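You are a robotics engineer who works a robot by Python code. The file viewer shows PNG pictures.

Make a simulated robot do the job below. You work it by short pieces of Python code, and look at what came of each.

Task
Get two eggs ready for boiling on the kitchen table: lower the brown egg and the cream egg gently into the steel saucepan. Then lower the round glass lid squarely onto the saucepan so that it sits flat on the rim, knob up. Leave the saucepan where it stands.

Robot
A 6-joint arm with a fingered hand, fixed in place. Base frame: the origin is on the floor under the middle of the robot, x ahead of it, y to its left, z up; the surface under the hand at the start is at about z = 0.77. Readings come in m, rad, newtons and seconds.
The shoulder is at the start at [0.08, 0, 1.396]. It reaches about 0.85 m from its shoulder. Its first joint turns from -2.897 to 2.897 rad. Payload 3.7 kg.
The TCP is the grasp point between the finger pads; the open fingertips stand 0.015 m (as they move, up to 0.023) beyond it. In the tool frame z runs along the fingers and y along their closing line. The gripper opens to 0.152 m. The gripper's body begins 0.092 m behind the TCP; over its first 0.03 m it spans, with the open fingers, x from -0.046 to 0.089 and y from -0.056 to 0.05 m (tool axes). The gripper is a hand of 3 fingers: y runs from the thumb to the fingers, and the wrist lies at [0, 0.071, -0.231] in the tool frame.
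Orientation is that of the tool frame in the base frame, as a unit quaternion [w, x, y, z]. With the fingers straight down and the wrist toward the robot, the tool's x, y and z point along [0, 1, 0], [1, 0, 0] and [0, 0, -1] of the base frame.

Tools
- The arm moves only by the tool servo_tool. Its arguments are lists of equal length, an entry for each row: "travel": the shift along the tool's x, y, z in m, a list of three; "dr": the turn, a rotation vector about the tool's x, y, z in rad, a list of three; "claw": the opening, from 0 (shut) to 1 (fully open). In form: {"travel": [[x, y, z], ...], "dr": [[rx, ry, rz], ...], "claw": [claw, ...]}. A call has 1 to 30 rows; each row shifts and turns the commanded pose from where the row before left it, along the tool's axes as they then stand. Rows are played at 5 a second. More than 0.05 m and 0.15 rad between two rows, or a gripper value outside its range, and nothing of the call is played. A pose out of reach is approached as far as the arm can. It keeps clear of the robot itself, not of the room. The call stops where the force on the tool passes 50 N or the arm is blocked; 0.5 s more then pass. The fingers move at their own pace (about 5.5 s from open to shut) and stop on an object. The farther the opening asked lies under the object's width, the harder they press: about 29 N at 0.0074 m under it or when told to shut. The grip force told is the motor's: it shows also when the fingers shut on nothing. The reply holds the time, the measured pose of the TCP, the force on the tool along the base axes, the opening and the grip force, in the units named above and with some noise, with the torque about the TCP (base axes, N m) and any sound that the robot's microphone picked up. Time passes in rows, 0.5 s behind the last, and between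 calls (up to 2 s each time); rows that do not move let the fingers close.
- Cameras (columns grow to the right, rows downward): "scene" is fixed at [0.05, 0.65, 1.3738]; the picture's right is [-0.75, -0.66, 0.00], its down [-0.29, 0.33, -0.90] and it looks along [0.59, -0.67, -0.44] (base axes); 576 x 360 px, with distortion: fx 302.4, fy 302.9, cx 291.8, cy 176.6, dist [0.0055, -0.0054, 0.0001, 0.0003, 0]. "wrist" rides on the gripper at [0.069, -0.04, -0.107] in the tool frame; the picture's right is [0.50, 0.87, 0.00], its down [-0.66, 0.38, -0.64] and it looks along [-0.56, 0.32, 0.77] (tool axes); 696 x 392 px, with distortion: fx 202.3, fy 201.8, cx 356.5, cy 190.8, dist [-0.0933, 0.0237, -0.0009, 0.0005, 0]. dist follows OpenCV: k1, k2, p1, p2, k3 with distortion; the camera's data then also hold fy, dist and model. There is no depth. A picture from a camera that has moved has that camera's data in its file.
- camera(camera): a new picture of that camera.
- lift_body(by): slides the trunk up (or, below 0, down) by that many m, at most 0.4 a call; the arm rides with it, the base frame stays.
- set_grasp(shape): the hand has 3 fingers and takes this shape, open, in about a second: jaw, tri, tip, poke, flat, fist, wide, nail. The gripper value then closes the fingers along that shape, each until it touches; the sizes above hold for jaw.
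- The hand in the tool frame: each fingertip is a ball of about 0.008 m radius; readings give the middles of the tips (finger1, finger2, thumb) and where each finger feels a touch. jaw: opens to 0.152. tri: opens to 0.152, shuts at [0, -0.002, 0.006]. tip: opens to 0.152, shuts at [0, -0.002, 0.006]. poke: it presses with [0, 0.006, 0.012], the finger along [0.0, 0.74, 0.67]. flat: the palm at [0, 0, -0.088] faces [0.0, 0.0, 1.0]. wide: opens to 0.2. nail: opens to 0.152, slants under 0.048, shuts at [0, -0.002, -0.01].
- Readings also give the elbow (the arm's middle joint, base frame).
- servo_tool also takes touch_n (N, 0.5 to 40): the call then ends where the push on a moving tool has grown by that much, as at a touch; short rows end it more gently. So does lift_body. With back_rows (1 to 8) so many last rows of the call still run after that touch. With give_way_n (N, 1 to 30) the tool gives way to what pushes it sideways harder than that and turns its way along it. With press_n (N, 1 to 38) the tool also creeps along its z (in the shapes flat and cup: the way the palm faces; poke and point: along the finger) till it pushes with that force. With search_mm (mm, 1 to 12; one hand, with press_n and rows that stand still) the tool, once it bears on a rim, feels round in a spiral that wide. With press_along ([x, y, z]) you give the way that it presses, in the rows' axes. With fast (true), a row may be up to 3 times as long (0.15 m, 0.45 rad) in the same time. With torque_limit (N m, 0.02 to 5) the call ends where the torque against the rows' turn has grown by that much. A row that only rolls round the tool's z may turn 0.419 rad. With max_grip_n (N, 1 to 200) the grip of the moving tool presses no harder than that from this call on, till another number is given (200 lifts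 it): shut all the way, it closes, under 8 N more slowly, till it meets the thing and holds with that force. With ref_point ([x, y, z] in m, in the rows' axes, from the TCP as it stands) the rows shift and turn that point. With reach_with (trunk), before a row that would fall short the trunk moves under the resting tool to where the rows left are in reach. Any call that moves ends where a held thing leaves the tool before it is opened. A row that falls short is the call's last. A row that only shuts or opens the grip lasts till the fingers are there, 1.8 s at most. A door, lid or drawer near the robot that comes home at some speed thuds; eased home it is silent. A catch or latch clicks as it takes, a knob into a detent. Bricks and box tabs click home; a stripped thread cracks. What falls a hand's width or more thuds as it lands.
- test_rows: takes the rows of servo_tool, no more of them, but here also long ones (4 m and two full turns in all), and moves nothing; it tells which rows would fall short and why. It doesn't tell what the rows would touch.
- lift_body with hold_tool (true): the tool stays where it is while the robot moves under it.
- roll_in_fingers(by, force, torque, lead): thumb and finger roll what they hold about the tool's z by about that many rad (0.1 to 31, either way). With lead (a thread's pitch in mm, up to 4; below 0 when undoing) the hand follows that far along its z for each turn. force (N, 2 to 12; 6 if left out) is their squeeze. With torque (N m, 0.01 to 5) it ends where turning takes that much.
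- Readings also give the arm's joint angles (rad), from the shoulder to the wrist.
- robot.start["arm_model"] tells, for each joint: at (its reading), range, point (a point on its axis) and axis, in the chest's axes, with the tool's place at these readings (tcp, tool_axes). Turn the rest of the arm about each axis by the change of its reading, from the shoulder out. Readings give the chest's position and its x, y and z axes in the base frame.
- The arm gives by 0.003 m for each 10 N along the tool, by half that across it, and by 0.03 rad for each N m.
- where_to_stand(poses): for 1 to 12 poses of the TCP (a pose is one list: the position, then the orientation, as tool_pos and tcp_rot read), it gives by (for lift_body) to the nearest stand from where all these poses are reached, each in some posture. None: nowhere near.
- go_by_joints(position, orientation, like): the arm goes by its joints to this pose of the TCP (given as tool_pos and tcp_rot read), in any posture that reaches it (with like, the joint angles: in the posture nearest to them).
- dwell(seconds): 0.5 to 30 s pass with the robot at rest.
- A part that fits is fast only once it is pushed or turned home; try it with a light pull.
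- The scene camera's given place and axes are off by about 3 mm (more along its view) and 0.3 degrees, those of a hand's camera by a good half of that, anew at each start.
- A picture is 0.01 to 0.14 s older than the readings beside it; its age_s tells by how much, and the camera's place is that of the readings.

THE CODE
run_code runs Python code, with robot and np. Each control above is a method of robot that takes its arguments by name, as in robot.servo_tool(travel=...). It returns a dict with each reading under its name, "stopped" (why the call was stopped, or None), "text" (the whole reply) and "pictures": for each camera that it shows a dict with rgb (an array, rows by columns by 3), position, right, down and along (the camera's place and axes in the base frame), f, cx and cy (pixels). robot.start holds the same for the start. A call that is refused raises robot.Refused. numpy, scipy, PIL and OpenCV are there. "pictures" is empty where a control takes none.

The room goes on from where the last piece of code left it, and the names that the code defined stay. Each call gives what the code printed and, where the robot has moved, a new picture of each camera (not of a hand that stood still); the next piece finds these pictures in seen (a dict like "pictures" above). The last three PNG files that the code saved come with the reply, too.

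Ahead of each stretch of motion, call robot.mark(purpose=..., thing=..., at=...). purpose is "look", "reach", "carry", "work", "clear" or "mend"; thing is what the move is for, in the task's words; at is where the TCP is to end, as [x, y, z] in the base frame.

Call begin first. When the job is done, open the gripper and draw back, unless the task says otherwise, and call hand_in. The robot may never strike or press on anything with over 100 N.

Request:
begin()

```text
The code runs in /workdir/runs/start0.
clock: 0.0
tool_pos: [0.3881, -0.4584, 1.0459]
tcp_rot: [0.0, 0.708, 0.707, 0.0]
wrist_force: [-0.8, -0.4, -0.1]
ft_torque: [-0.02, 0.01, 0.05]
grip_width: 0.152
grip_force: 0.1
shape: jaw
fingertips: [[0.0732, 0.0421, 0.0062], [-0.0726, 0.042, 0.0059], [0.0006, -0.0835, 0.0061]]
joint angles: [0.883, 1.203, 0.0, 0.391, -0.581, -2.011, -1.023]
elbow: [0.2897, -0.2534, 1.3066]
trunk travel left (down, up): [-0.757, 0.083]
chest position: [0.0001, -0.0015, 1.3964]
chest axes: [[1.0, 0.0004, 0.0], [-0.0004, 1.0, 0.0002], [0.0, -0.0002, 1.0]]
at 0 s; pictures: scene, wrist
```

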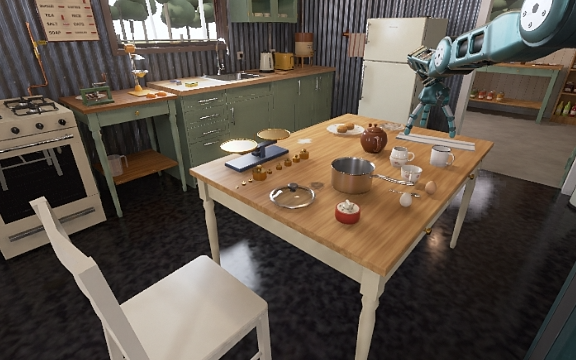

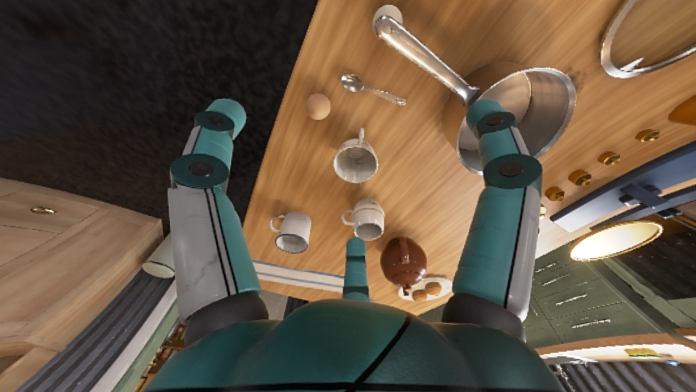

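```python
from PIL import Image
import cv2
print({k:(v if k not in('pictures',) else None) for k,v in robot.start.items()})
for k,p in robot.start['pictures'].items():
    print(k,{a:b for a,b in p.items() if a!='rgb'})
S0=robot.start['pictures']['scene'];W0=robot.start['pictures']['wrist']
def crop(p,box,s,name):
    im=Image.fromarray(np.array(p['rgb'],dtype=np.uint8)).crop(box);im=im.resize((im.width*s,im.height*s),Image.BICUBIC);im.save(name)
crop(S0,(250,110,480,250),6,'a.png');crop(W0,(230,0,696,280),3,'b.png')
```

```text
{'stopped': None, 'text': 'clock: 0.0\ntool_pos: [0.3881, -0.4584, 1.0459]\ntcp_rot: [0.0, 0.708, 0.707, 0.0]\nwrist_force: [-0.8, -0.4, -0.1]\nft_torque: [-0.02, 0.01, 0.05]\ngrip_width: 0.152\ngrip_force: 0.1\nshape: jaw\nfingertips: [[0.0732, 0.0421, 0.0062], [-0.0726, 0.042, 0.0059], [0.0006, -0.0835, 0.0061]]\njoint angles: [0.883, 1.203, 0.0, 0.391, -0.581, -2.011, -1.023]\nelbow: [0.2897, -0.2534, 1.3066]\ntrunk travel left (down, up): [-0.757, 0.083]\nchest position: [0.0001, -0.0015, 1.3964]\nchest axes: [[1.0, 0.0004, 0.0], [-0.0004, 1.0, 0.0002], [0.0, -0.0002, 1.0]]', 'clock': 0.0, 'tool_pos': [0.3881, -0.4584, 1.0459], 'tcp_rot': [0.0, 0.708, 0.707, 0.0], 'wrist_force': [-0.8, -0.4, -0.1], 'ft_torque': [-0.02, 0.01, 0.05], 'grip_width': 0.152, 'grip_force': 0.1, 'shape': 'jaw', 'fingertips': [[0.0732, 0.0421, 0.0062], [-0.0726, 0.042, 0.0059], [0.0006, -0.0835, 0.0061]], 'joint angles': [0.883, 1.203, 0.0, 0.391, -0.581, -2.011, -1.023], 'elbow': [0.2897, -0.2534, 1.3066], 'trunk travel left (down, up)': [-0.757, 0.083], 'chest position': [0.0001, -0.0015, 1.3964], 'chest axes': [[1.0, 0.0004, 0.0], [-0.0004, 1.0, 0.0002], [0.0, -0.0002, 1.0]], 'pictures': None, 'arm_model': {'at': [0.88244, 1.20166, 0.0, 0.39148, -0.58067, -2.0101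, -1.02224], 'range': [[-2.86234, 2.86234], [-1.15192, 2.16421], [0.0, 0.0], [0.03491, 2.56563], [-2.86234, 2.86234], [-2.00713, 0.95993], [-3.00197, 3.00197]], 'point': [[0.08, 0.0003, 0.0983], [0.08, 0.0002, 0.0001], [0.1406, -0.0735, -0.0369], [0.2902, -0.2554, -0.0903], [0.3439, -0.3206, -0.1235], [0.4569, -0.458, -0.1195], [0.4119, -0.4581, -0.1731]], 'axis': [[0.0, -0.0002, -1.0], [-0.7723, -0.6353, 0.0001], [0.0, 0.0, 0.0], [-0.7723, -0.6353, 0.0001], [0.6351, -0.7721, 0.0226], [-0.6535, -0.5215, 0.5485], [-0.6427, -0.0004, -0.7661]], 'slides': [False, False, False, False, False, False, False], 'tcp': [0.3863, -0.4581, -0.35], 'tool_axes': [[-0.0004, 1.0, -0.0002], [1.0, 0.0004, 0.0001], [0.0001, -0.0002, -1.0]]}}
scene {'position': array([0.05  , 0.65  , 1.3738]), 'right': array([-0.7499, -0.6616,  0.    ]), 'down': array([-0.2932,  0.3324, -0.8964]), 'along': array([ 0.593 , -0.6722, -0.4432]), 'f': 302.4, 'cx': 291.8, 'cy': 176.6, 'fy': 302.9, 'dist': array([ 0.0055, -0.0054,  0.0001,  0.0003,  0.    ]), 'model': 'radial', 'age_s': 0.037}
wrist {'position': array([ 0.348 , -0.3911,  1.1539]), 'right': array([0.8653, 0.5012, 0.0011]), 'down': array([ 0.3828, -0.6625,  0.6438]), 'along': array([ 0.3234, -0.5567, -0.7652]), 'f': 202.3, 'cx': 356.5, 'cy': 190.8, 'fy': 201.8, 'dist': array([-0.0933,  0.0237, -0.0009,  0.0005,  0.    ]), 'model': 'radial', 'age_s': 0.044}
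at 0 s; pictures: a.png, b.png
```

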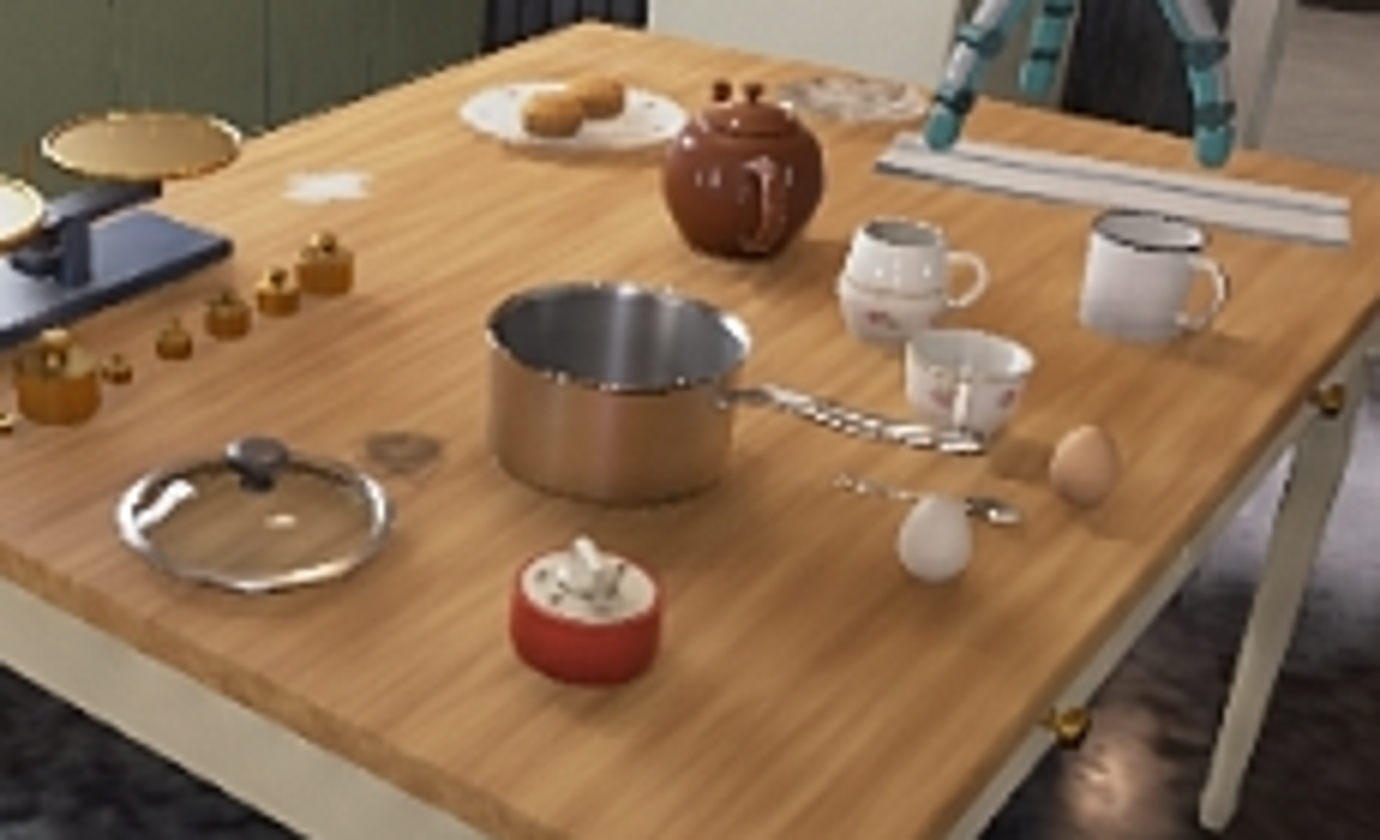

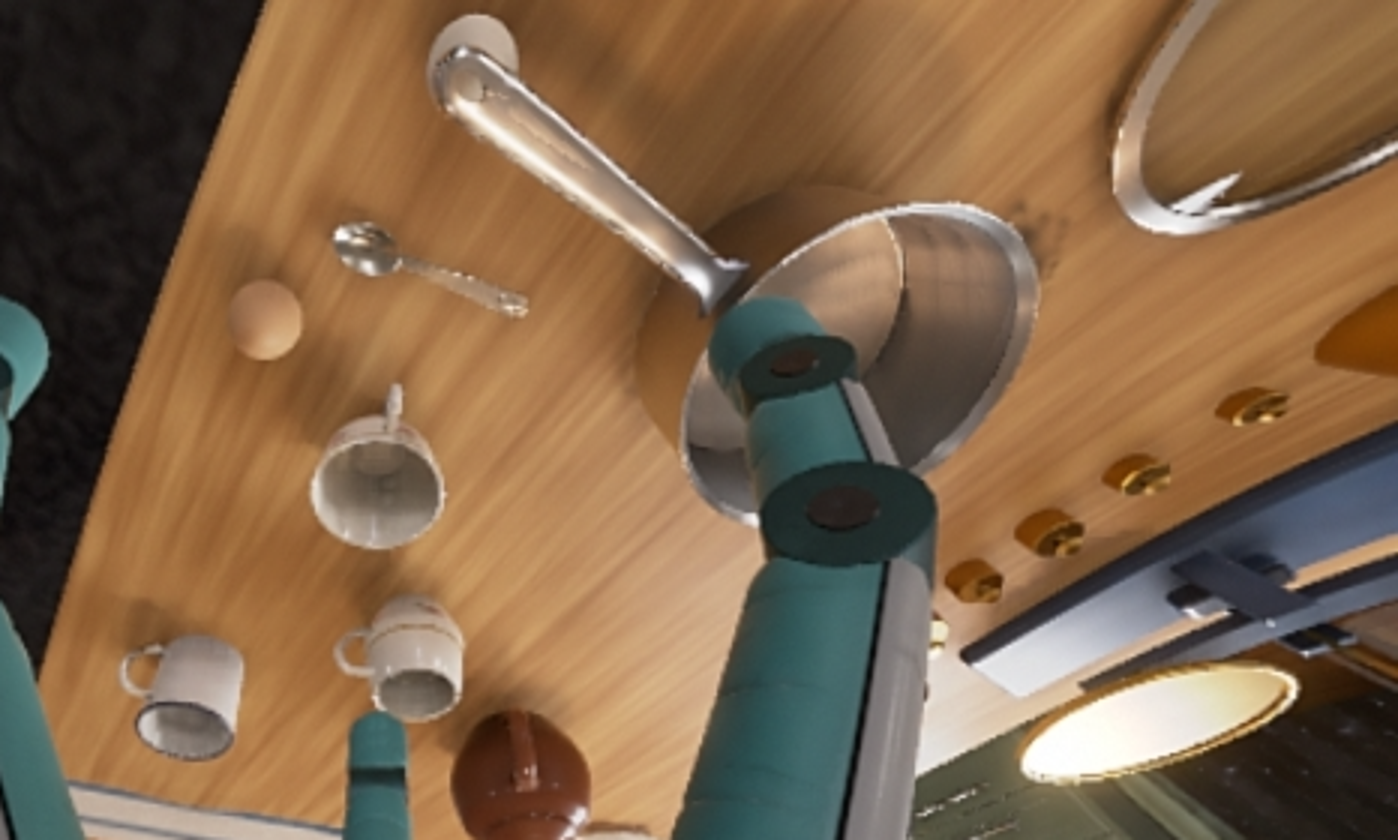

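```python
from scipy.spatial.transform import Rotation as Rot
from scipy.optimize import least_squares
def Km(p): return np.array([[p['f'],0,p['cx']],[0,p['fy'],p['cy']],[0,0,1.]])
def Rm(p):
    R=np.array([p['right'],p['down'],p['along']]).T
    u,s,vt=np.linalg.svd(R);return u@vt
def ray(p,uv):
    n=cv2.undistortPointsIter(np.array(uv,float).reshape(-1,1,2),Km(p),np.array(p['dist']),None,None,(3,100,1e-9)).reshape(-1,2)
    d=np.c_[n,np.ones(len(n))]@Rm(p).T
    return (d/np.linalg.norm(d,axis=1)[:,None]).squeeze()
def proj(p,X):
    X=np.array(X,float).reshape(-1,3);c=(X-p['position'])@Rm(p)
    return cv2.projectPoints(c,np.zeros(3),np.zeros(3),Km(p),np.array(p['dist']))[0].reshape(-1,2).squeeze()
def onz(p,uv,z):
    d=np.atleast_2d(ray(p,uv));return (p['position']+d*((z-p['position'][2])/d[:,2])[:,None]).squeeze()
def tri(*obs):
    A=np.zeros((3,3));b=np.zeros(3)
    for p,uv in obs:
        d=ray(p,uv);M=np.eye(3)-np.outer(d,d);A+=M;b+=M@p['position']
    X=np.linalg.solve(A,b)
    return X,[np.round(proj(p,X)-uv,1) for p,uv in obs]
def avg(cam,n=6):
    ps=[robot.camera(camera=cam)['pictures'][cam] for i in range(n)]
    q=dict(ps[-1]);q['rgb']=np.mean([np.array(p['rgb'],float) for p in ps],0).round().astype(np.uint8)
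    for k in('position','right','down','along'): q[k]=np.mean([p[k] for p in ps],0)
    return q
S0=avg('scene');W0=avg('wrist')
print(robot.camera(camera='scene')['text'])
def uc(box,s,x,y): return np.array([box[0]+(x+.5)/s-.5,box[1]+(y+.5)/s-.5])
a=lambda x,y:uc((250,110),6,x,y);b=lambda x,y:uc((230,0),3,x,y)
print('brown',tri((S0,a(1083,466)),(W0,b(265,320))))
print('cream',tri((S0,a(935,540)),(W0,b(473,58))))
print('spoon',tri((S0,a(995,511)),(W0,b(366,249))))
print('spoon end',tri((S0,a(836,481)),(W0,b(527,308))))
print('cup',tri((S0,a(969,355)),(W0,b(378,493))))
print('handle end',tri((S0,a(988,443)),(W0,b(445,58))))
crop(S0,(385,160,450,215),16,'a.png');crop(S0,(260,145,390,220),10,'b.png');crop(W0,(290,0,590,190),5,'c.png')
```

```text
taken
brown (array([ 0.34365556, -0.51925821,  0.79678198]), [array([-0.5, -0. ]), array([-1. , -0.2])])
cream (array([ 0.37749403, -0.3587269 ,  0.79782501]), [array([-0.4, -0.1]), array([-1. , -0.3])])
spoon (array([ 0.37681567, -0.46115847,  0.77501123]), [array([-0.6, -0.1]), array([-1.3, -0.4])])
spoon end (array([ 0.4786322 , -0.44126939,  0.76961299]), [array([-0.6, -0.3]), array([-1.3, -0.6])])
cup (array([ 0.44820156, -0.5710177 ,  0.82926168]), [array([-0.6, -0.2]), array([-1.2, -0.4])])
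handle end (array([ 0.36199041, -0.37053793,  0.86647737]), [array([-0.6, -0.1]), array([-1.7, -0.6])])
at 0 s; pictures: a.png, b.png, c.png
```

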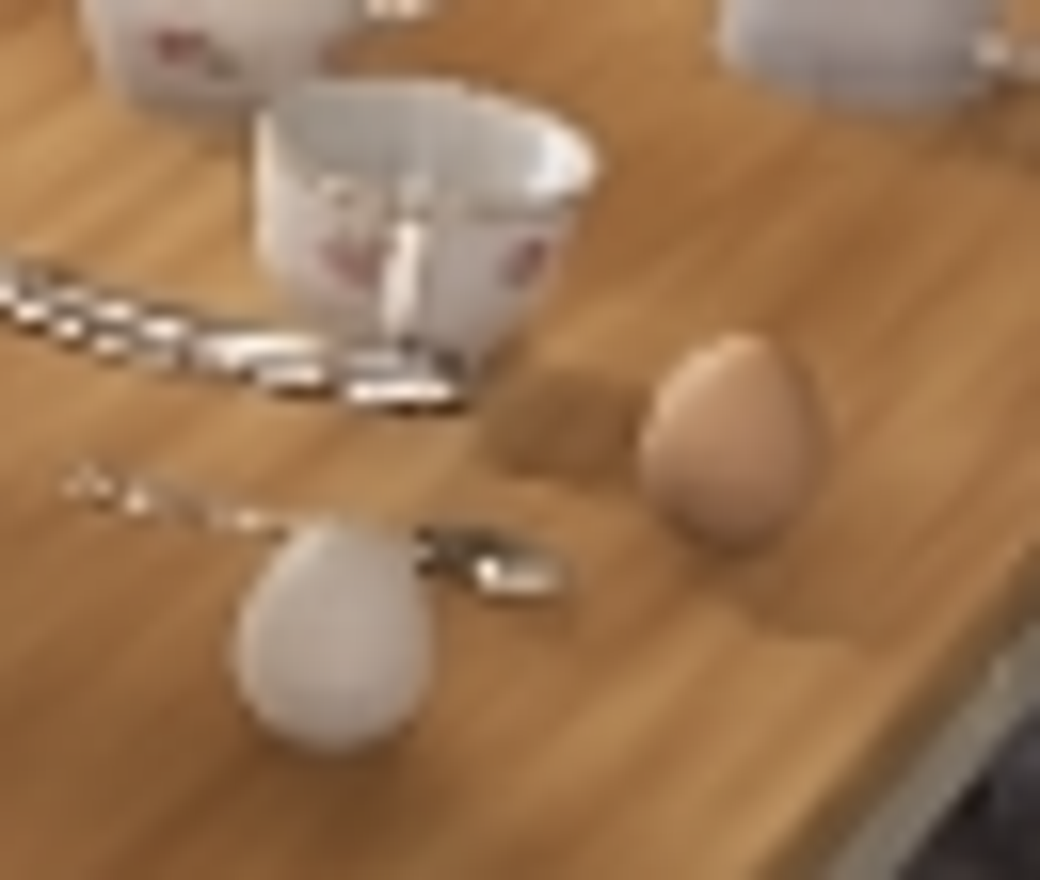

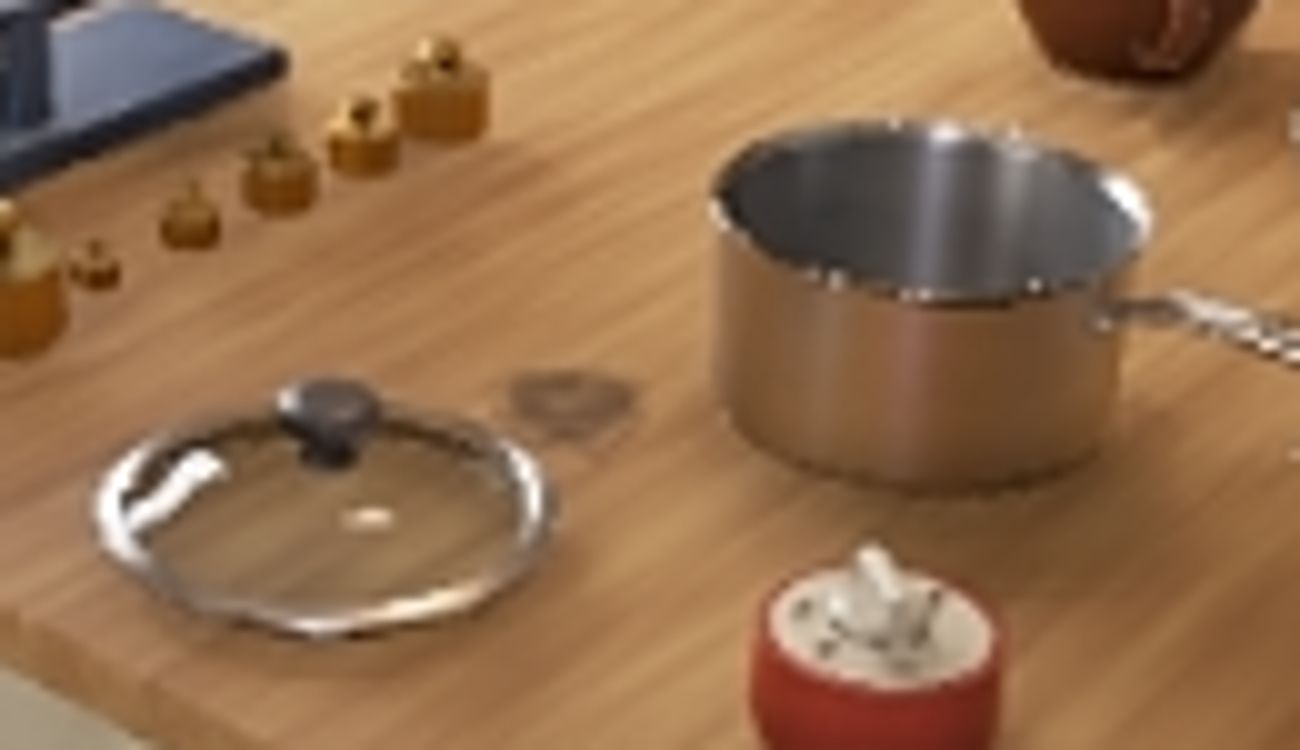

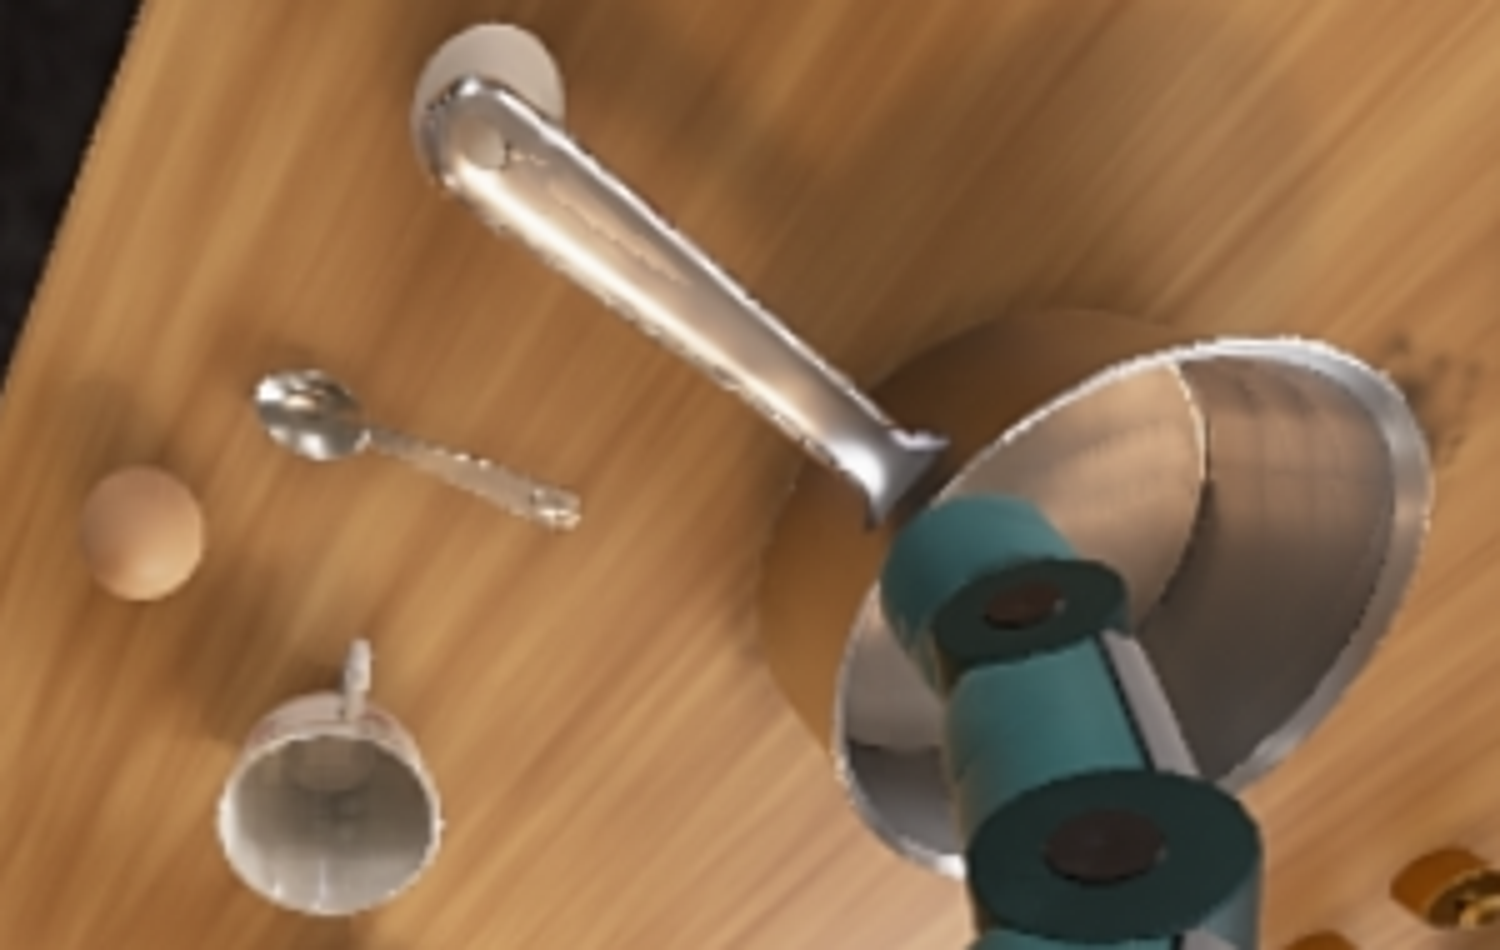

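```python
from PIL import ImageDraw
a=lambda x,y:uc((385,160),16,x,y);b=lambda x,y:uc((260,145),10,x,y);c=lambda x,y:uc((290,0),5,x,y)
def circ(cx,cy,z,r,n=360):
    t=np.linspace(0,2*np.pi,n);return np.c_[cx+r*np.cos(t),cy+r*np.sin(t),np.full(n,z)]
def dist_curve(P,q):
    A=P[:-1];D=P[1:]-A;t=np.clip(((q-A)*D).sum(1)/((D*D).sum(1)+1e-12),0,1);E=q-(A+t[:,None]*D);d=np.linalg.norm(E,axis=1);i=d.argmin()
    return d[i]*np.sign(D[i,0]*E[i,1]-D[i,1]*E[i,0])
def fitc(obs,x0,fixz=None):
    def f(x):
        if fixz is not None: x=[x[0],x[1],fixz,x[3]]
        o=[]
        for p,pts in obs:
            P=proj(p,circ(*x));o+=[dist_curve(P,q) for q in pts]
        return o
    r=least_squares(f,x0,x_scale=.01);return r.x.round(4),np.round(r.fun,1)
rimW=[c(*q) for q in[(1000,437),(1100,373),(1200,343),(1280,336),(1360,355),(1415,410),(1433,490),(1415,580),(1360,675),(1290,752),(860,610),(835,700),(842,780),(890,845),(950,875)]]
rimS=[b(*q) for q in[(711,200),(740,157),(820,125),(900,118),(1000,128),(1100,162),(1152,215),(1125,270),(1040,300),(940,307),(830,290),(750,255)]]
print(fitc([(W0,rimW),(S0,rimS)],[.6,-.37,.86,.09]))
baseW=[c(*q) for q in[(880,378),(960,330),(1060,308),(1150,320),(790,490),(762,580),(765,660),(800,735)]]
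baseS=[b(*q) for q in[(740,432),(800,467),(880,488),(960,492),(1040,480),(1100,445)]]
print(fitc([(W0,baseW),(S0,baseS)],[.6,-.37,.77,.09]))
b3=lambda x,y:uc((230,0),3,x,y)
lidW=[b3(*q) for q in[(1185,5),(1140,75),(1113,150),(1122,208),(1170,235),(1240,224),(1320,193),(1390,160)]]
lidS=[b(*q) for q in[(90,510),(115,460),(190,420),(420,410),(510,445),(555,505),(520,570),(430,620),(320,637),(200,618),(120,570)]]
print(fitc([(W0,lidW),(S0,lidS)],[.68,-.1,.78,.09]))
print('handle root',tri((S0,b(1120,312)),(W0,c(905,480))))
print('hole',tri((S0,a(400,385)),(W0,c(487,147))))
print('tip',tri((S0,a(468,395)),(W0,c(440,100))))
for z in(.85,.87):
    print(z,onz(W0,[c(*q) for q in [(420,140),(440,100),(480,78),(540,115),(450,190),(900,428),(850,478),(700,265),(640,335)]],z).round(3))
print('brown',tri((S0,a(733,455)),(W0,c(142,533))))
print('cream',tri((S0,a(333,650)),(W0,c(488,100))))
for e,pts in (((.3437,-.519),[(740,333),(735,555),(640,455),(828,455)]),((.3775,-.359),[(335,520),(335,752),(235,650),(432,650)])):
    for q in pts:
        d=ray(S0,a(*q));o=S0['position'];t=((np.array(e)-o[:2])@d[:2])/(d[:2]@d[:2]);print((o+t*d).round(4))
print('timer',onz(S0,b(880,628),.815))
```

```text
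(array([ 0.6221, -0.3722,  0.8619,  0.0892]), array([-0.4, -0. , -0.6, -0.3,  0.2, -0. ,  0.1,  0.5,  0.1, -0.1, -0.1,
       -0.1,  0. , -0.4, -0.1, -0.8, -0.9, -0.1,  0.2,  0.5,  0.7,  1.2,
        1.1,  1. ,  1. ,  0.8,  0.4]))
(array([ 0.6262, -0.3729,  0.7751,  0.0886]), array([ 0.5,  0.2, -0.6,  0.2, -0.1, -0.8, -0.8,  1. , -0.9, -0.1,  0.3,
        0.5,  0.8,  0.8]))
(array([ 0.7359, -0.1264,  0.7797,  0.0916]), array([ 0.2, -0. , -0.4, -0.3,  0.8,  0.2, -0.3, -0.2, -0.2,  0. , -0.1,
       -0. ,  0.2,  0.2, -0.4,  0.2,  0.5,  0.3, -0.3]))
handle root (array([ 0.53031501, -0.37246571,  0.84324919]), [array([-0.5, -0.4]), array([-1.5, -0.8])])
hole (array([ 0.37777426, -0.37237274,  0.85930116]), [array([-0.3, -0.1]), array([-0.8, -0.3])])
tip (array([ 0.3626058 , -0.37082877,  0.86271828]), [array([-0.4, -0.1]), array([-1.2, -0.4])])
0.85 [[ 0.365 -0.379  0.85 ]
 [ 0.365 -0.37   0.85 ]
 [ 0.371 -0.361  0.85 ]
 [ 0.387 -0.36   0.85 ]
 [ 0.377 -0.384  0.85 ]
 [ 0.517 -0.363  0.85 ]
 [ 0.515 -0.381  0.85 ]
 [ 0.441 -0.364  0.85 ]
 [ 0.438 -0.385  0.85 ]]
0.87 [[ 0.364 -0.379  0.87 ]
 [ 0.364 -0.371  0.87 ]
 [ 0.369 -0.363  0.87 ]
 [ 0.384 -0.362  0.87 ]
 [ 0.375 -0.384  0.87 ]
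 [ 0.506 -0.365  0.87 ]
 [ 0.504 -0.382  0.87 ]
 [ 0.435 -0.366  0.87 ]
 [ 0.432 -0.385  0.87 ]]
brown (array([ 0.34298656, -0.52046977,  0.79332211]), [array([-0.6, -0.1]), array([-1.3, -0.2])])
cream (array([ 0.37774442, -0.35919774,  0.79512939]), [array([-0.5, -0.1]), array([-1.1, -0.4])])
[ 0.3449 -0.5187  0.8275]
[ 0.335  -0.5211  0.767 ]
[ 0.3606 -0.5145  0.7892]
[ 0.32   -0.5244  0.7997]
[ 0.3807 -0.3579  0.8286]
[ 0.3717 -0.3609  0.7684]
[ 0.396  -0.3526  0.7902]
[ 0.3561 -0.3655  0.8003]
timer [ 0.49466934 -0.14541594  0.815     ]
at 0 s; pictures: none, as the robot has not moved
```

```python
AM=robot.start['arm_model'];q0=np.array(AM['at']);RNG=np.array(AM['range']);PT=np.array(AM['point']);AX=np.array(AM['axis'])
IDX=[0,1,3,4,5,6]
def fk(q,h,full=False):
    R=np.eye(3);t=np.zeros(3);pts={}
    for i in IDX:
        pts[i]=R@PT[i]+t+[0,-.0015,h]
        Ri=Rot.from_rotvec(AX[i]/np.linalg.norm(AX[i])*(q[i]-q0[i])).as_matrix()
        t=t+R@(PT[i]-Ri@PT[i]);R=R@Ri
    p=R@np.array(AM['tcp'])+t+[0,-.0015,h];Rt=R@np.array(AM['tool_axes']).T
    return (p,Rt,pts) if full else (p,Rt)
def ik(p,R,h,qi):
    def f(x):
        q=np.zeros(7);q[IDX]=x;pp,RR=fk(q,h)
        return np.r_[pp-p,.3*Rot.from_matrix(RR@R.T).as_rotvec()]
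    x0=np.clip(np.array(qi)[IDX],RNG[IDX,0]+1e-4,RNG[IDX,1]-1e-4)
    r=least_squares(f,x0,bounds=(RNG[IDX,0],RNG[IDX,1]),max_nfev=60);q=np.zeros(7);q[IDX]=r.x
    return q,np.linalg.norm(r.fun)
R0=np.array([[0,1,0],[1,0,0],[0,0,-1.]])
def ori(yaw,tilt=0,tdir=0):
    # yaw: azimuth of tool y; hand body leans by tilt toward azimuth tdir
    td=np.radians(tdir);ax=np.array([-np.sin(td),np.cos(td),0])
    return Rot.from_rotvec(ax*np.radians(tilt)).as_matrix()@Rot.from_euler('z',yaw,degrees=True).as_matrix()@R0
def quat(R): x=Rot.from_matrix(R).as_quat();return [float(x[3]),float(x[0]),float(x[1]),float(x[2])]
def q2R(q): return Rot.from_quat([q[1],q[2],q[3],q[0]]).as_matrix()
T={'brown':[.343,-.52,.80],'cream':[.377,-.359,.80],'pan':[.622,-.372,.80],'panup':[.622,-.372,.94],'lid':[.736,-.126,.82]}
for h in(1.3,1.2,1.1,1.0):
    print('h',h)
    for n,p in T.items():
        s=''
        for sg in(1,-1):
            q=q0.copy()
            for yaw in range(0,241,20):
                q,e=ik(np.array(p),ori(sg*yaw),h,q)
                if e<1e-3:s+=f' {sg*yaw}'
            s+=' |'
        print(' ',n,s)
```

```text
h 1.3
  brown  | |
  cream  20 40 60 80 100 120 | -120 -140 -160 -180 -200 -220 |
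  pan  | |
  panup  120 | |
  lid  | |
h 1.2
  brown  | |
  cream  | |
  pan  | |
  panup  | |
  lid  | |
h 1.1
  brown  | -140 |
  cream  | |
  pan  | -180 |
  panup  | -180 |
  lid  | |
h 1.0
  brown  | |
  cream  | |
  pan  | |
  panup  | |
  lid  | |
at 0 s; pictures: none, as the robot has not moved
```

```python
print(fk(np.array(robot.start['joint angles']),1.3964))
AXn=AX/np.maximum(np.linalg.norm(AX,axis=1),1e-9)[:,None]
def rod(a,t):
    K=np.array([[0,-a[2],a[1]],[a[2],0,-a[0]],[-a[1],a[0],0]]);return np.eye(3)+np.sin(t)*K+(1-np.cos(t))*K@K
TCP0=np.array(AM['tcp']);TA0=np.array(AM['tool_axes']).T
def fkj(q,h):
    R=np.eye(3);t=np.array([0,-.0015,h]);P=[];A=[]
    for i in IDX:
        P.append(R@PT[i]+t);A.append(R@AXn[i]);Ri=rod(AXn[i],q[i]-q0[i]);t=t+R@(PT[i]-Ri@PT[i]);R=R@Ri
    p=R@TCP0+t;P=np.array(P);A=np.array(A)
    return p,R@TA0,np.r_[np.cross(A,p-P).T,.3*A.T],P
def ik(p,R,h,qi,n=60,lim=True):
    q=np.array(qi,float).copy()
    for k in range(n):
        pp,RR,J,_=fkj(q,h);e=np.r_[p-pp,.3*Rot.from_matrix(R@RR.T).as_rotvec()]
        if np.linalg.norm(e)<1e-4:break
        d=J.T@np.linalg.solve(J@J.T+1e-4*np.eye(6),e);d*=min(1,.4/np.abs(d).max());q[IDX]+=d
        if lim:q=np.clip(q,RNG[:,0],RNG[:,1])
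    return q,np.linalg.norm(e)
np.set_printoptions(precision=4,suppress=True,linewidth=160)
def wrap(q): return (q+np.pi)%(2*np.pi)-np.pi
def ikn(p,R,h):
    q=np.array([-np.arctan2(p[1],p[0]-.08),.7,0,1.,0,-1.2,0]);best=None
    for j7 in(0,2,-2):
        q[6]=j7;s,e=ik(np.array(p),R,h,q,lim=False);s=wrap(s)
        if s[5]>0: s[4]+=np.pi;s[5]*=-1;s[6]+=np.pi;s,e=ik(np.array(p),R,h,wrap(s),lim=False)
        if e<1e-3 and s[3]>0:return s
    return None
for h in(1.3,1.2,1.1):
    print('h',h)
    for n,p in T.items():
        for yaw in(0,60,120,180,-120,-60):
            s=ikn(p,ori(yaw),h)
            if s is not None: print(' ',n,yaw,s.round(2),'OK' if ((s>=RNG[:,0]-1e-6)&(s<=RNG[:,1]+1e-6)).all() else '')
for yaw in(0,60,120,180):
    print(yaw,robot.where_to_stand(poses=[list(p)+quat(ori(yaw)) for p in T.values()])['text'])
```

```text
(array([ 0.38609493, -0.45984298,  1.04708179]), array([[ 7.90955095e-05,  1.00000008e+00, -7.77509482e-05],
       [ 1.00000010e+00, -7.91152667e-05,  3.07383164e-06],
       [ 3.10768212e-06, -7.76711958e-05, -1.00000002e+00]]))
h 1.3
  brown 120 [ 1.11  0.71  0.    0.86  0.05 -0.88  3.06] 
  cream 0 [ 0.77  0.72  0.    0.85 -0.53 -2.05 -0.9 ] 
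  cream 60 [ 0.73  0.46  0.    1.33 -0.68 -1.61 -1.86] OK
  cream 120 [ 0.85  0.3   0.    1.57 -0.14 -1.19 -2.94] OK
  cream 180 [ 1.01  0.39  0.    1.44  0.58 -1.43  2.17] OK
  cream -120 [ 1.01  0.63  0.    1.01  0.65 -1.94  1.23] OK
  cream -60 [ 0.9   0.86  0.    0.57  0.11 -2.12  0.17] 
  panup 120 [ 0.55  1.25  0.    0.24 -0.41 -0.89 -2.48] OK
h 1.2
  brown 60 [ 0.99  0.87  0.    0.93 -0.61 -1.46 -2.08] OK
  brown 120 [ 1.11  0.73  0.    1.2   0.04 -1.24  3.08] 
  brown 180 [ 1.22  0.9   0.    0.86  0.65 -1.49  1.96] OK
  cream 0 [ 0.77  0.74  0.    1.19 -0.68 -2.35 -1.16] 
  cream 60 [ 0.73  0.53  0.    1.59 -0.72 -1.86 -2.08] OK
  cream 120 [ 0.85  0.4   0.    1.82 -0.13 -1.53 -2.98] OK
  cream 180 [ 1.01  0.47  0.    1.69  0.58 -1.72  2.36] OK
  cream -120 [ 1.01  0.68  0.    1.32  0.78 -2.2   1.49] 
  cream -60 [ 0.9   0.82  0.    1.03  0.17 -2.53  0.25] 
  panup 120 [ 0.55  1.24  0.    0.65 -0.33 -1.27 -2.64] OK
  panup 180 [ 0.67  1.29  0.    0.54  0.43 -1.27  2.46] OK
h 1.1
  brown 60 [ 0.99  0.96  0.    1.11 -0.62 -1.69 -2.24] OK
  brown 120 [ 1.11  0.85  0.    1.36  0.04 -1.51  3.09] 
  brown 180 [ 1.22  0.99  0.    1.06  0.66 -1.72  2.14] OK
  cream 0 [ 0.77  0.86  0.    1.35 -0.92 -2.54 -1.46] 
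  cream 60 [ 0.73  0.69  0.    1.72 -0.8  -2.07 -2.3 ] 
  cream 120 [ 0.85  0.59  0.    1.95 -0.13 -1.85 -3.02] 
  cream 180 [ 1.01  0.64  0.    1.83  0.63 -1.97  2.53] OK
  cream -120 [ 1.01  0.81  0.    1.46  0.97 -2.38  1.77] 
  cream -60 [ 0.9   0.92  0.    1.2   0.29 -2.8   0.39] 
  pan 120 [ 0.55  1.2   0.    0.59 -0.34 -1.17 -2.61] OK
  pan 180 [ 0.67  1.26  0.    0.45  0.45 -1.16  2.41] OK
  panup 120 [ 0.55  1.43  0.    0.59 -0.32 -1.39 -2.69] OK
  panup 180 [ 0.67  1.49  0.    0.45  0.42 -1.38  2.51] OK
  lid 180 [ 0.21  1.26  0.    0.53  0.15 -1.11  2.91] OK
0 by: None
60 by: None
120 by: None
180 by: None
at 0 s; pictures: scene, wrist
```

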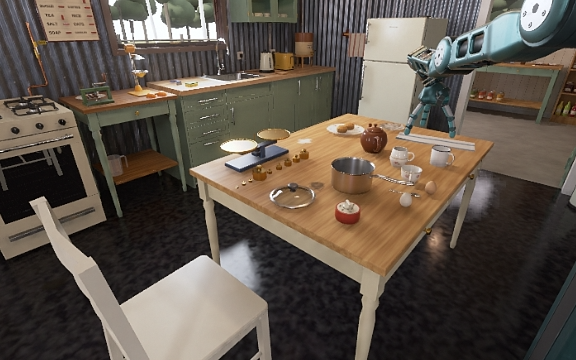

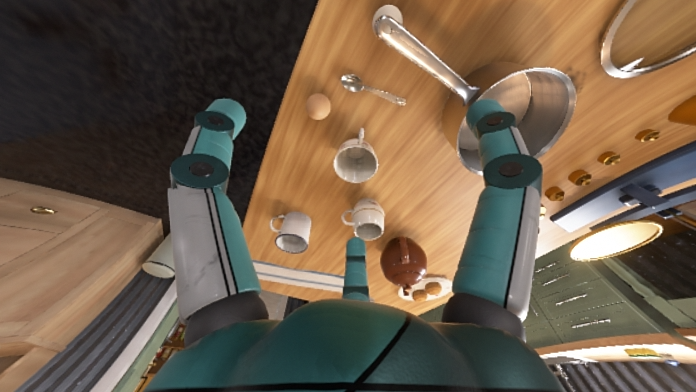

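```python
def okq(s): return s is not None and ((s>=RNG[:,0]-1e-6)&(s<=RNG[:,1]+1e-6)).all()
PS=[('brown',[.343,-.52,.80],ori(95)),('brownup',[.343,-.52,.92],ori(95)),('cream',[.377,-.359,.80],ori(105,15,160)),('creamout',[.32,-.33,.81],ori(105,15,160)),('creamup',[.34,-.30,.92],ori(105,15,160)),('creamup2',[.45,-.30,.92],ori(105,15,160)),
('pan',[.65,-.385,.80],ori(125)),('panup',[.65,-.385,.92],ori(125)),('lid',[.736,-.126,.815],ori(145)),('lidup',[.736,-.126,.94],ori(145)),('lidpan',[.622,-.372,.90],ori(130))]
for h in(1.16,1.13,1.10):
    print(h)
    for n,p,R in PS:
        s=ikn(p,R,h);print(' ',n,None if s is None else s.round(2),okq(s))
print(robot.where_to_stand(poses=[list(p)+quat(R) for n,p,R in PS])['text'])
# finger joints in the tool frame
WT=dict(W0);Rt=q2R(robot.start['tcp_rot']);pt=np.array(robot.start['tool_pos'])
for k in('right','down','along'):WT[k]=Rt.T@W0[k]
WT['position']=Rt.T@(W0['position']-pt);print(WT['position'],proj(WT,robot.start['fingertips']))
crop(W0,(140,70,580,392),3,'a.png');crop(S0,(390,30,490,145),9,'b.png')
```

```text
1.16
  brown [ 1.05  0.79  0.    1.25 -0.28 -1.39 -2.75] True
  brownup [ 1.05  0.97  0.    1.35 -0.27 -1.67 -2.83] True
  cream [ 0.88  0.33  0.    2.04 -0.18 -1.52 -2.7 ] True
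  creamout [ 0.96  0.22  0.    2.28 -0.11 -1.63 -2.77] True
  creamup [ 0.84  0.52  0.    2.44 -0.23 -2.1  -2.81] False
  creamup2 [ 0.62  0.63  0.    2.11 -0.39 -1.91 -2.66] True
  pan None False
  panup None False
  lid None False
  lidup [ 0.14  1.4   0.    0.44 -0.32 -1.21 -2.65] True
  lidpan [ 0.57  1.21  0.    0.72 -0.2  -1.26 -2.84] True
1.13
  brown [ 1.05  0.83  0.    1.29 -0.27 -1.47 -2.77] True
  brownup [ 1.05  1.03  0.    1.35 -0.28 -1.72 -2.84] True
  cream [ 0.88  0.39  0.    2.09 -0.18 -1.62 -2.72] True
  creamout [ 0.96  0.29  0.    2.33 -0.11 -1.75 -2.79] True
  creamup [ 0.84  0.62  0.    2.45 -0.25 -2.2  -2.84] False
  creamup2 [ 0.62  0.71  0.    2.11 -0.41 -1.99 -2.7 ] True
  pan None False
  panup None False
  lid None False
  lidup [ 0.14  1.47  0.    0.39 -0.31 -1.23 -2.66] True
  lidpan [ 0.57  1.25  0.    0.73 -0.2  -1.32 -2.85] True
1.1
  brown [ 1.05  0.87  0.    1.32 -0.27 -1.54 -2.79] True
  brownup [ 1.05  1.1   0.    1.34 -0.28 -1.77 -2.86] True
  cream [ 0.88  0.46  0.    2.13 -0.18 -1.72 -2.74] True
  creamout [ 0.96  0.37  0.    2.36 -0.12 -1.87 -2.8 ] True
  creamup [ 0.84  0.73  0.    2.44 -0.27 -2.3  -2.87] False
  creamup2 [ 0.62  0.8   0.    2.11 -0.42 -2.06 -2.73] False
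  pan None False
  panup None False
  lid [ 0.14  1.34  0.    0.33 -0.34 -1.05 -2.59] True
  lidup [ 0.14  1.58  0.    0.24 -0.32 -1.19 -2.65] True
  lidpan [ 0.57  1.31  0.    0.72 -0.2  -1.36 -2.86] True
by: None
[ 0.0672 -0.0402 -0.108 ] [[485.386  111.0318]
 [357.2244 243.9119]
 [232.3539 110.5427]]
at 0 s; pictures: scene, wrist, a.png, b.png
```

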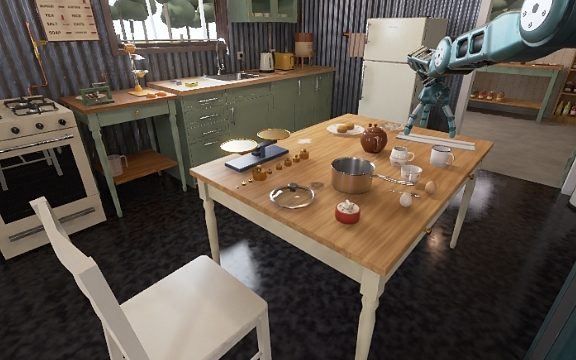

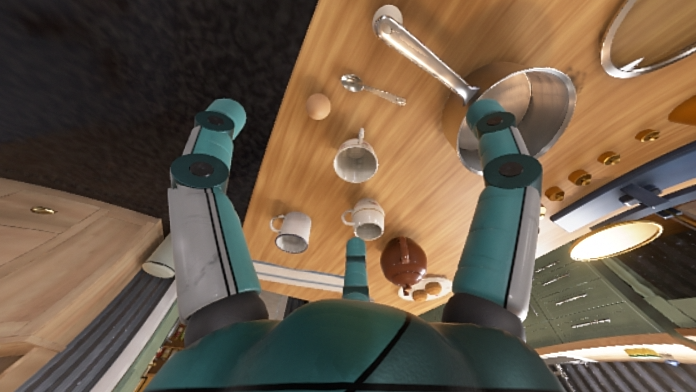

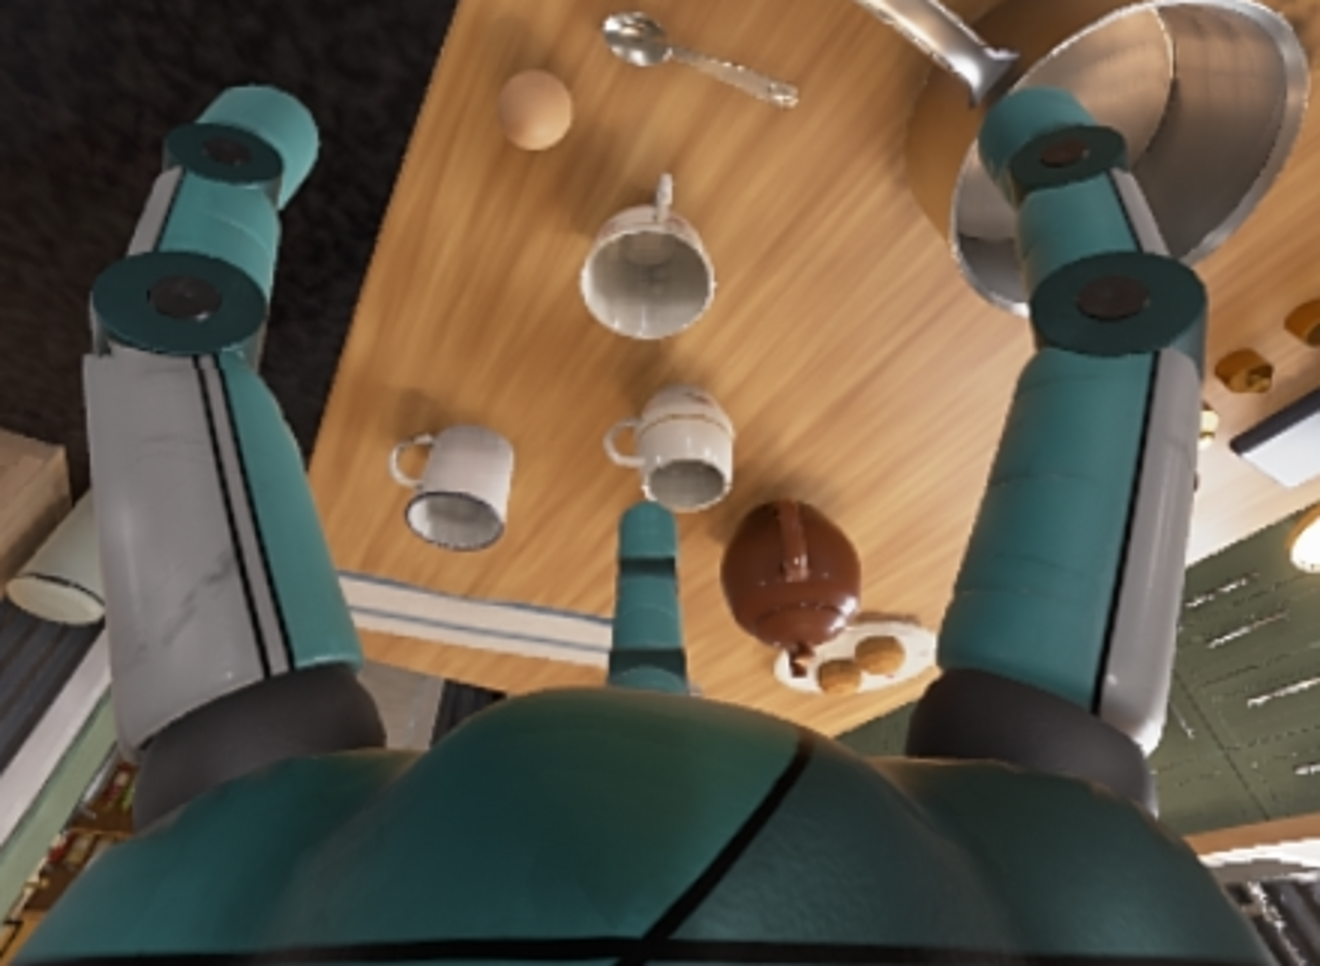

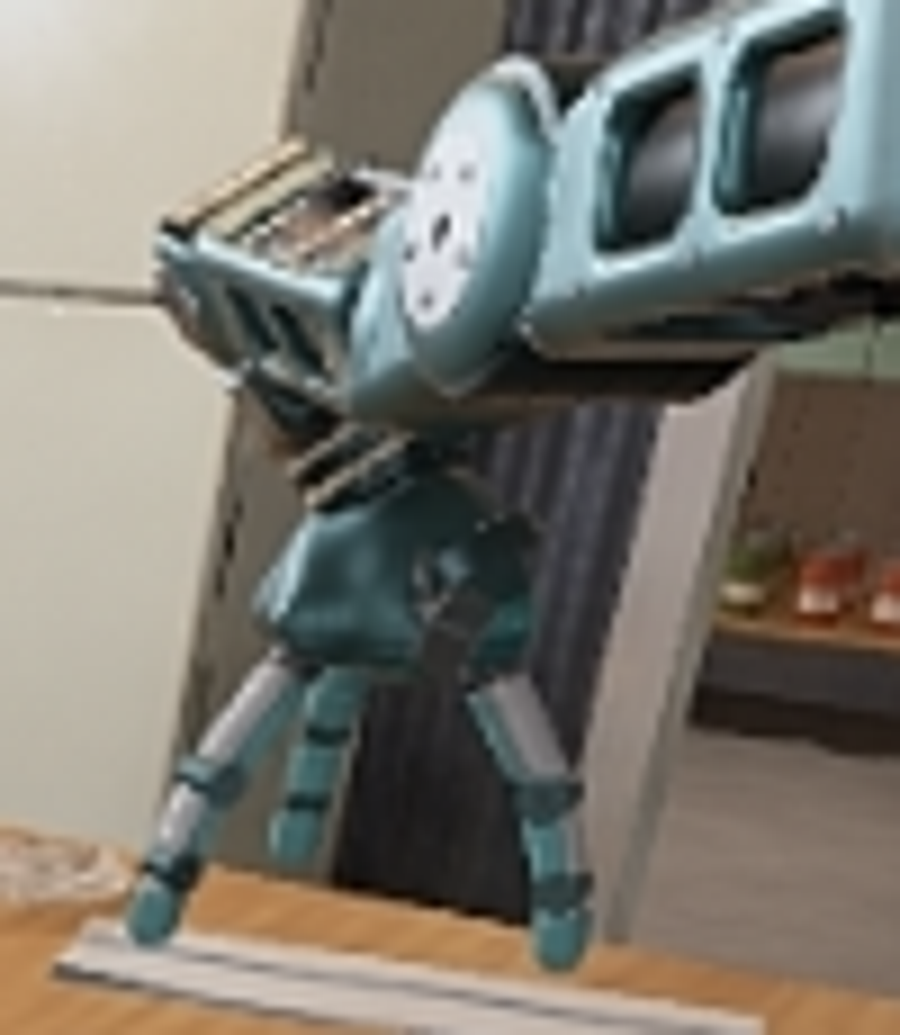

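```python
def onfinger(WT,uv,u,off):
    u=np.array(u,float);n=np.cross(u,[0,0,1.]);n*=np.sign(n@WT['position']);d=ray(WT,uv)
    X=WT['position']+d*(off-n@WT['position'])/(n@d);return np.array([X@u,X[2]])
g=lambda x,y:uc((140,70),3,x,y)
U1=[.866,.5,0];U2=[-.866,.5,0];UT=[0,-1,0]
for n,q,off in [('dip',(1066,152),.009),('dip in',(1010,165),.009),('dip out',(1124,142),.009),('pip',(1113,297),.0105),('pip in',(1033,305),.0105),('pip out',(1205,297),.0105),('base',(1055,690),0),('tip',(1035,135),0)]:print('f1',n,onfinger(WT,g(*q),U1,off))
for n,q,off in [('dip',(226,151),.009),('pip',(185,299),.0105),('pip in',(265,305),.0105),('pip out',(92,300),.0105),('base',(240,700),0),('tip',(262,135),0)]:print('th',n,onfinger(WT,g(*q),UT,off))
```

```text
f1 dip [ 0.0774 -0.0198]
f1 dip in [ 0.0702 -0.0166]
f1 dip out [ 0.0837 -0.0236]
f1 pip [ 0.0657 -0.0529]
f1 pip in [ 0.0583 -0.0493]
f1 pip out [ 0.0725 -0.0578]
f1 base [ 0.0422 -0.0872]
f1 tip [0.0825 0.0031]
th dip [ 0.0791 -0.0223]
th pip [ 0.0669 -0.0545]
th pip in [ 0.0599 -0.0507]
th pip out [ 0.0735 -0.0595]
th base [ 0.0439 -0.0884]
th tip [0.0837 0.0006]
at 0 s; pictures: none, as the robot has not moved
```

```python
from scipy.interpolate import PchipInterpolator
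from scipy.spatial.transform import Slerp
LAST=robot.start
def upd(r,show=True):
    global LAST;LAST=r
    if show: print(r['text'],'\nSTOPPED:',r['stopped'])
    return r
def cur(): return np.array(LAST['tool_pos']),q2R(LAST['tcp_rot'])
def plan(wps,claw,v=.03,w=.13,start=None,ease=True):
    p,R=start or cur();Ps=[p]+[np.array(x[0],float) for x in wps];Rs=Rot.from_matrix([R]+[x[1] for x in wps])
    d=[max(np.linalg.norm(Ps[i+1]-Ps[i])/(wps[i][2] if len(wps[i])>2 else v),(Rs[i].inv()*Rs[i+1]).magnitude()/w,1e-3) for i in range(len(wps))]
    s=np.r_[0,np.cumsum(d)];F=PchipInterpolator(s,np.array(Ps));G=Slerp(s,Rs)
    n=int(np.ceil(s[-1]+(1 if ease else 0)))
    while True:
        wt=np.ones(n)
        if ease and n>2: wt[0]=wt[-1]=.5
        ts=np.clip(np.r_[0,np.cumsum(wt)]/wt.sum()*s[-1],0,s[-1]);PP=F(ts);RR=G(ts)
        tr=[RR[i].inv().apply(PP[i+1]-PP[i]) for i in range(n)];dr=[(RR[i].inv()*RR[i+1]).as_rotvec() for i in range(n)]
        if max(map(np.linalg.norm,tr))<.049 and max(map(np.linalg.norm,dr))<.148:break
        n+=1
    cl=list(np.linspace(claw[0],claw[1],n+1)[1:]) if isinstance(claw,tuple) else [claw]*n
    return dict(travel=[t.tolist() for t in tr],dr=[t.tolist() for t in dr],claw=[float(c) for c in cl]),PP,RR
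def go(wps,claw,v=.03,w=.13,ease=True,**kw):
    rows,_,_=plan(wps,claw,v,w,ease=ease);return upd(robot.servo_tool(**rows,**kw))
tgt=[.342,-.520,1.046]
rows,_,_=plan([(tgt,ori(100))],.48)
t=robot.test_rows(**rows);print(len(rows['claw']),t['text'])
```

```text
15 every row is in reach
fingertips at the last pose, as now bent (base frame): [[0.261, -0.491, 1.04], [0.405, -0.466, 1.04], [0.355, -0.603, 1.04]]
at 0 s; pictures: scene, wrist
```

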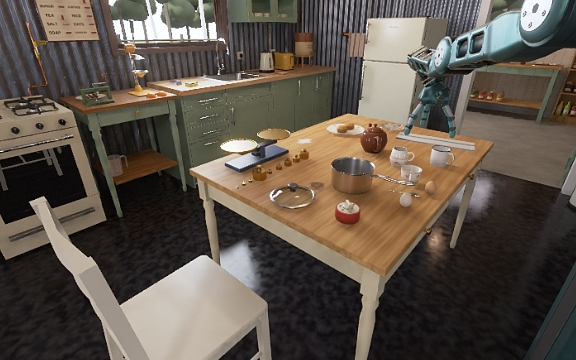

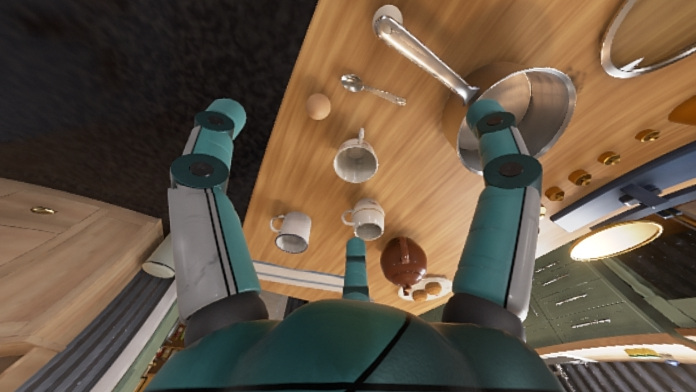

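```python
robot.mark(purpose='reach',thing='brown egg',at=[.342,-.520,.803])
go([(tgt,ori(100))],.45)
S1=avg('scene');W1=avg('wrist')
crop(W1,(0,0,696,392),2,'a.png')
```

```text
clock: 3.4
tool_pos: [0.3407, -0.5212, 1.0447]
tcp_rot: [0.0, -0.09, 0.996, 0.002]
wrist_force: [-0.2, 0.5, 0.3]
ft_torque: [0.03, 0.0, -0.03]
grip_width: 0.0683
grip_force: 0.0
shape: jaw
fingertips: [[0.0363, 0.0215, 0.0054], [-0.0366, 0.0216, 0.0064], [0.0, -0.0421, 0.0064]]
joint angles: [1.068, 0.794, 0.0, 1.278, -0.208, -1.405, -2.857]
elbow: [0.2075, -0.2345, 1.1824]
joints allow a turn about the tool's z of: [1.396, 0.0]
trunk travel left (down, up): [-0.757, 0.083]
chest position: [-0.0, -0.0016, 1.3964]
chest axes: [[1.0, 0.0, 0.0001], [0.0, 1.0, 0.0002], [-0.0001, -0.0002, 1.0]] 
STOPPED: None
at 3 s; pictures: scene, wrist, a.png
```

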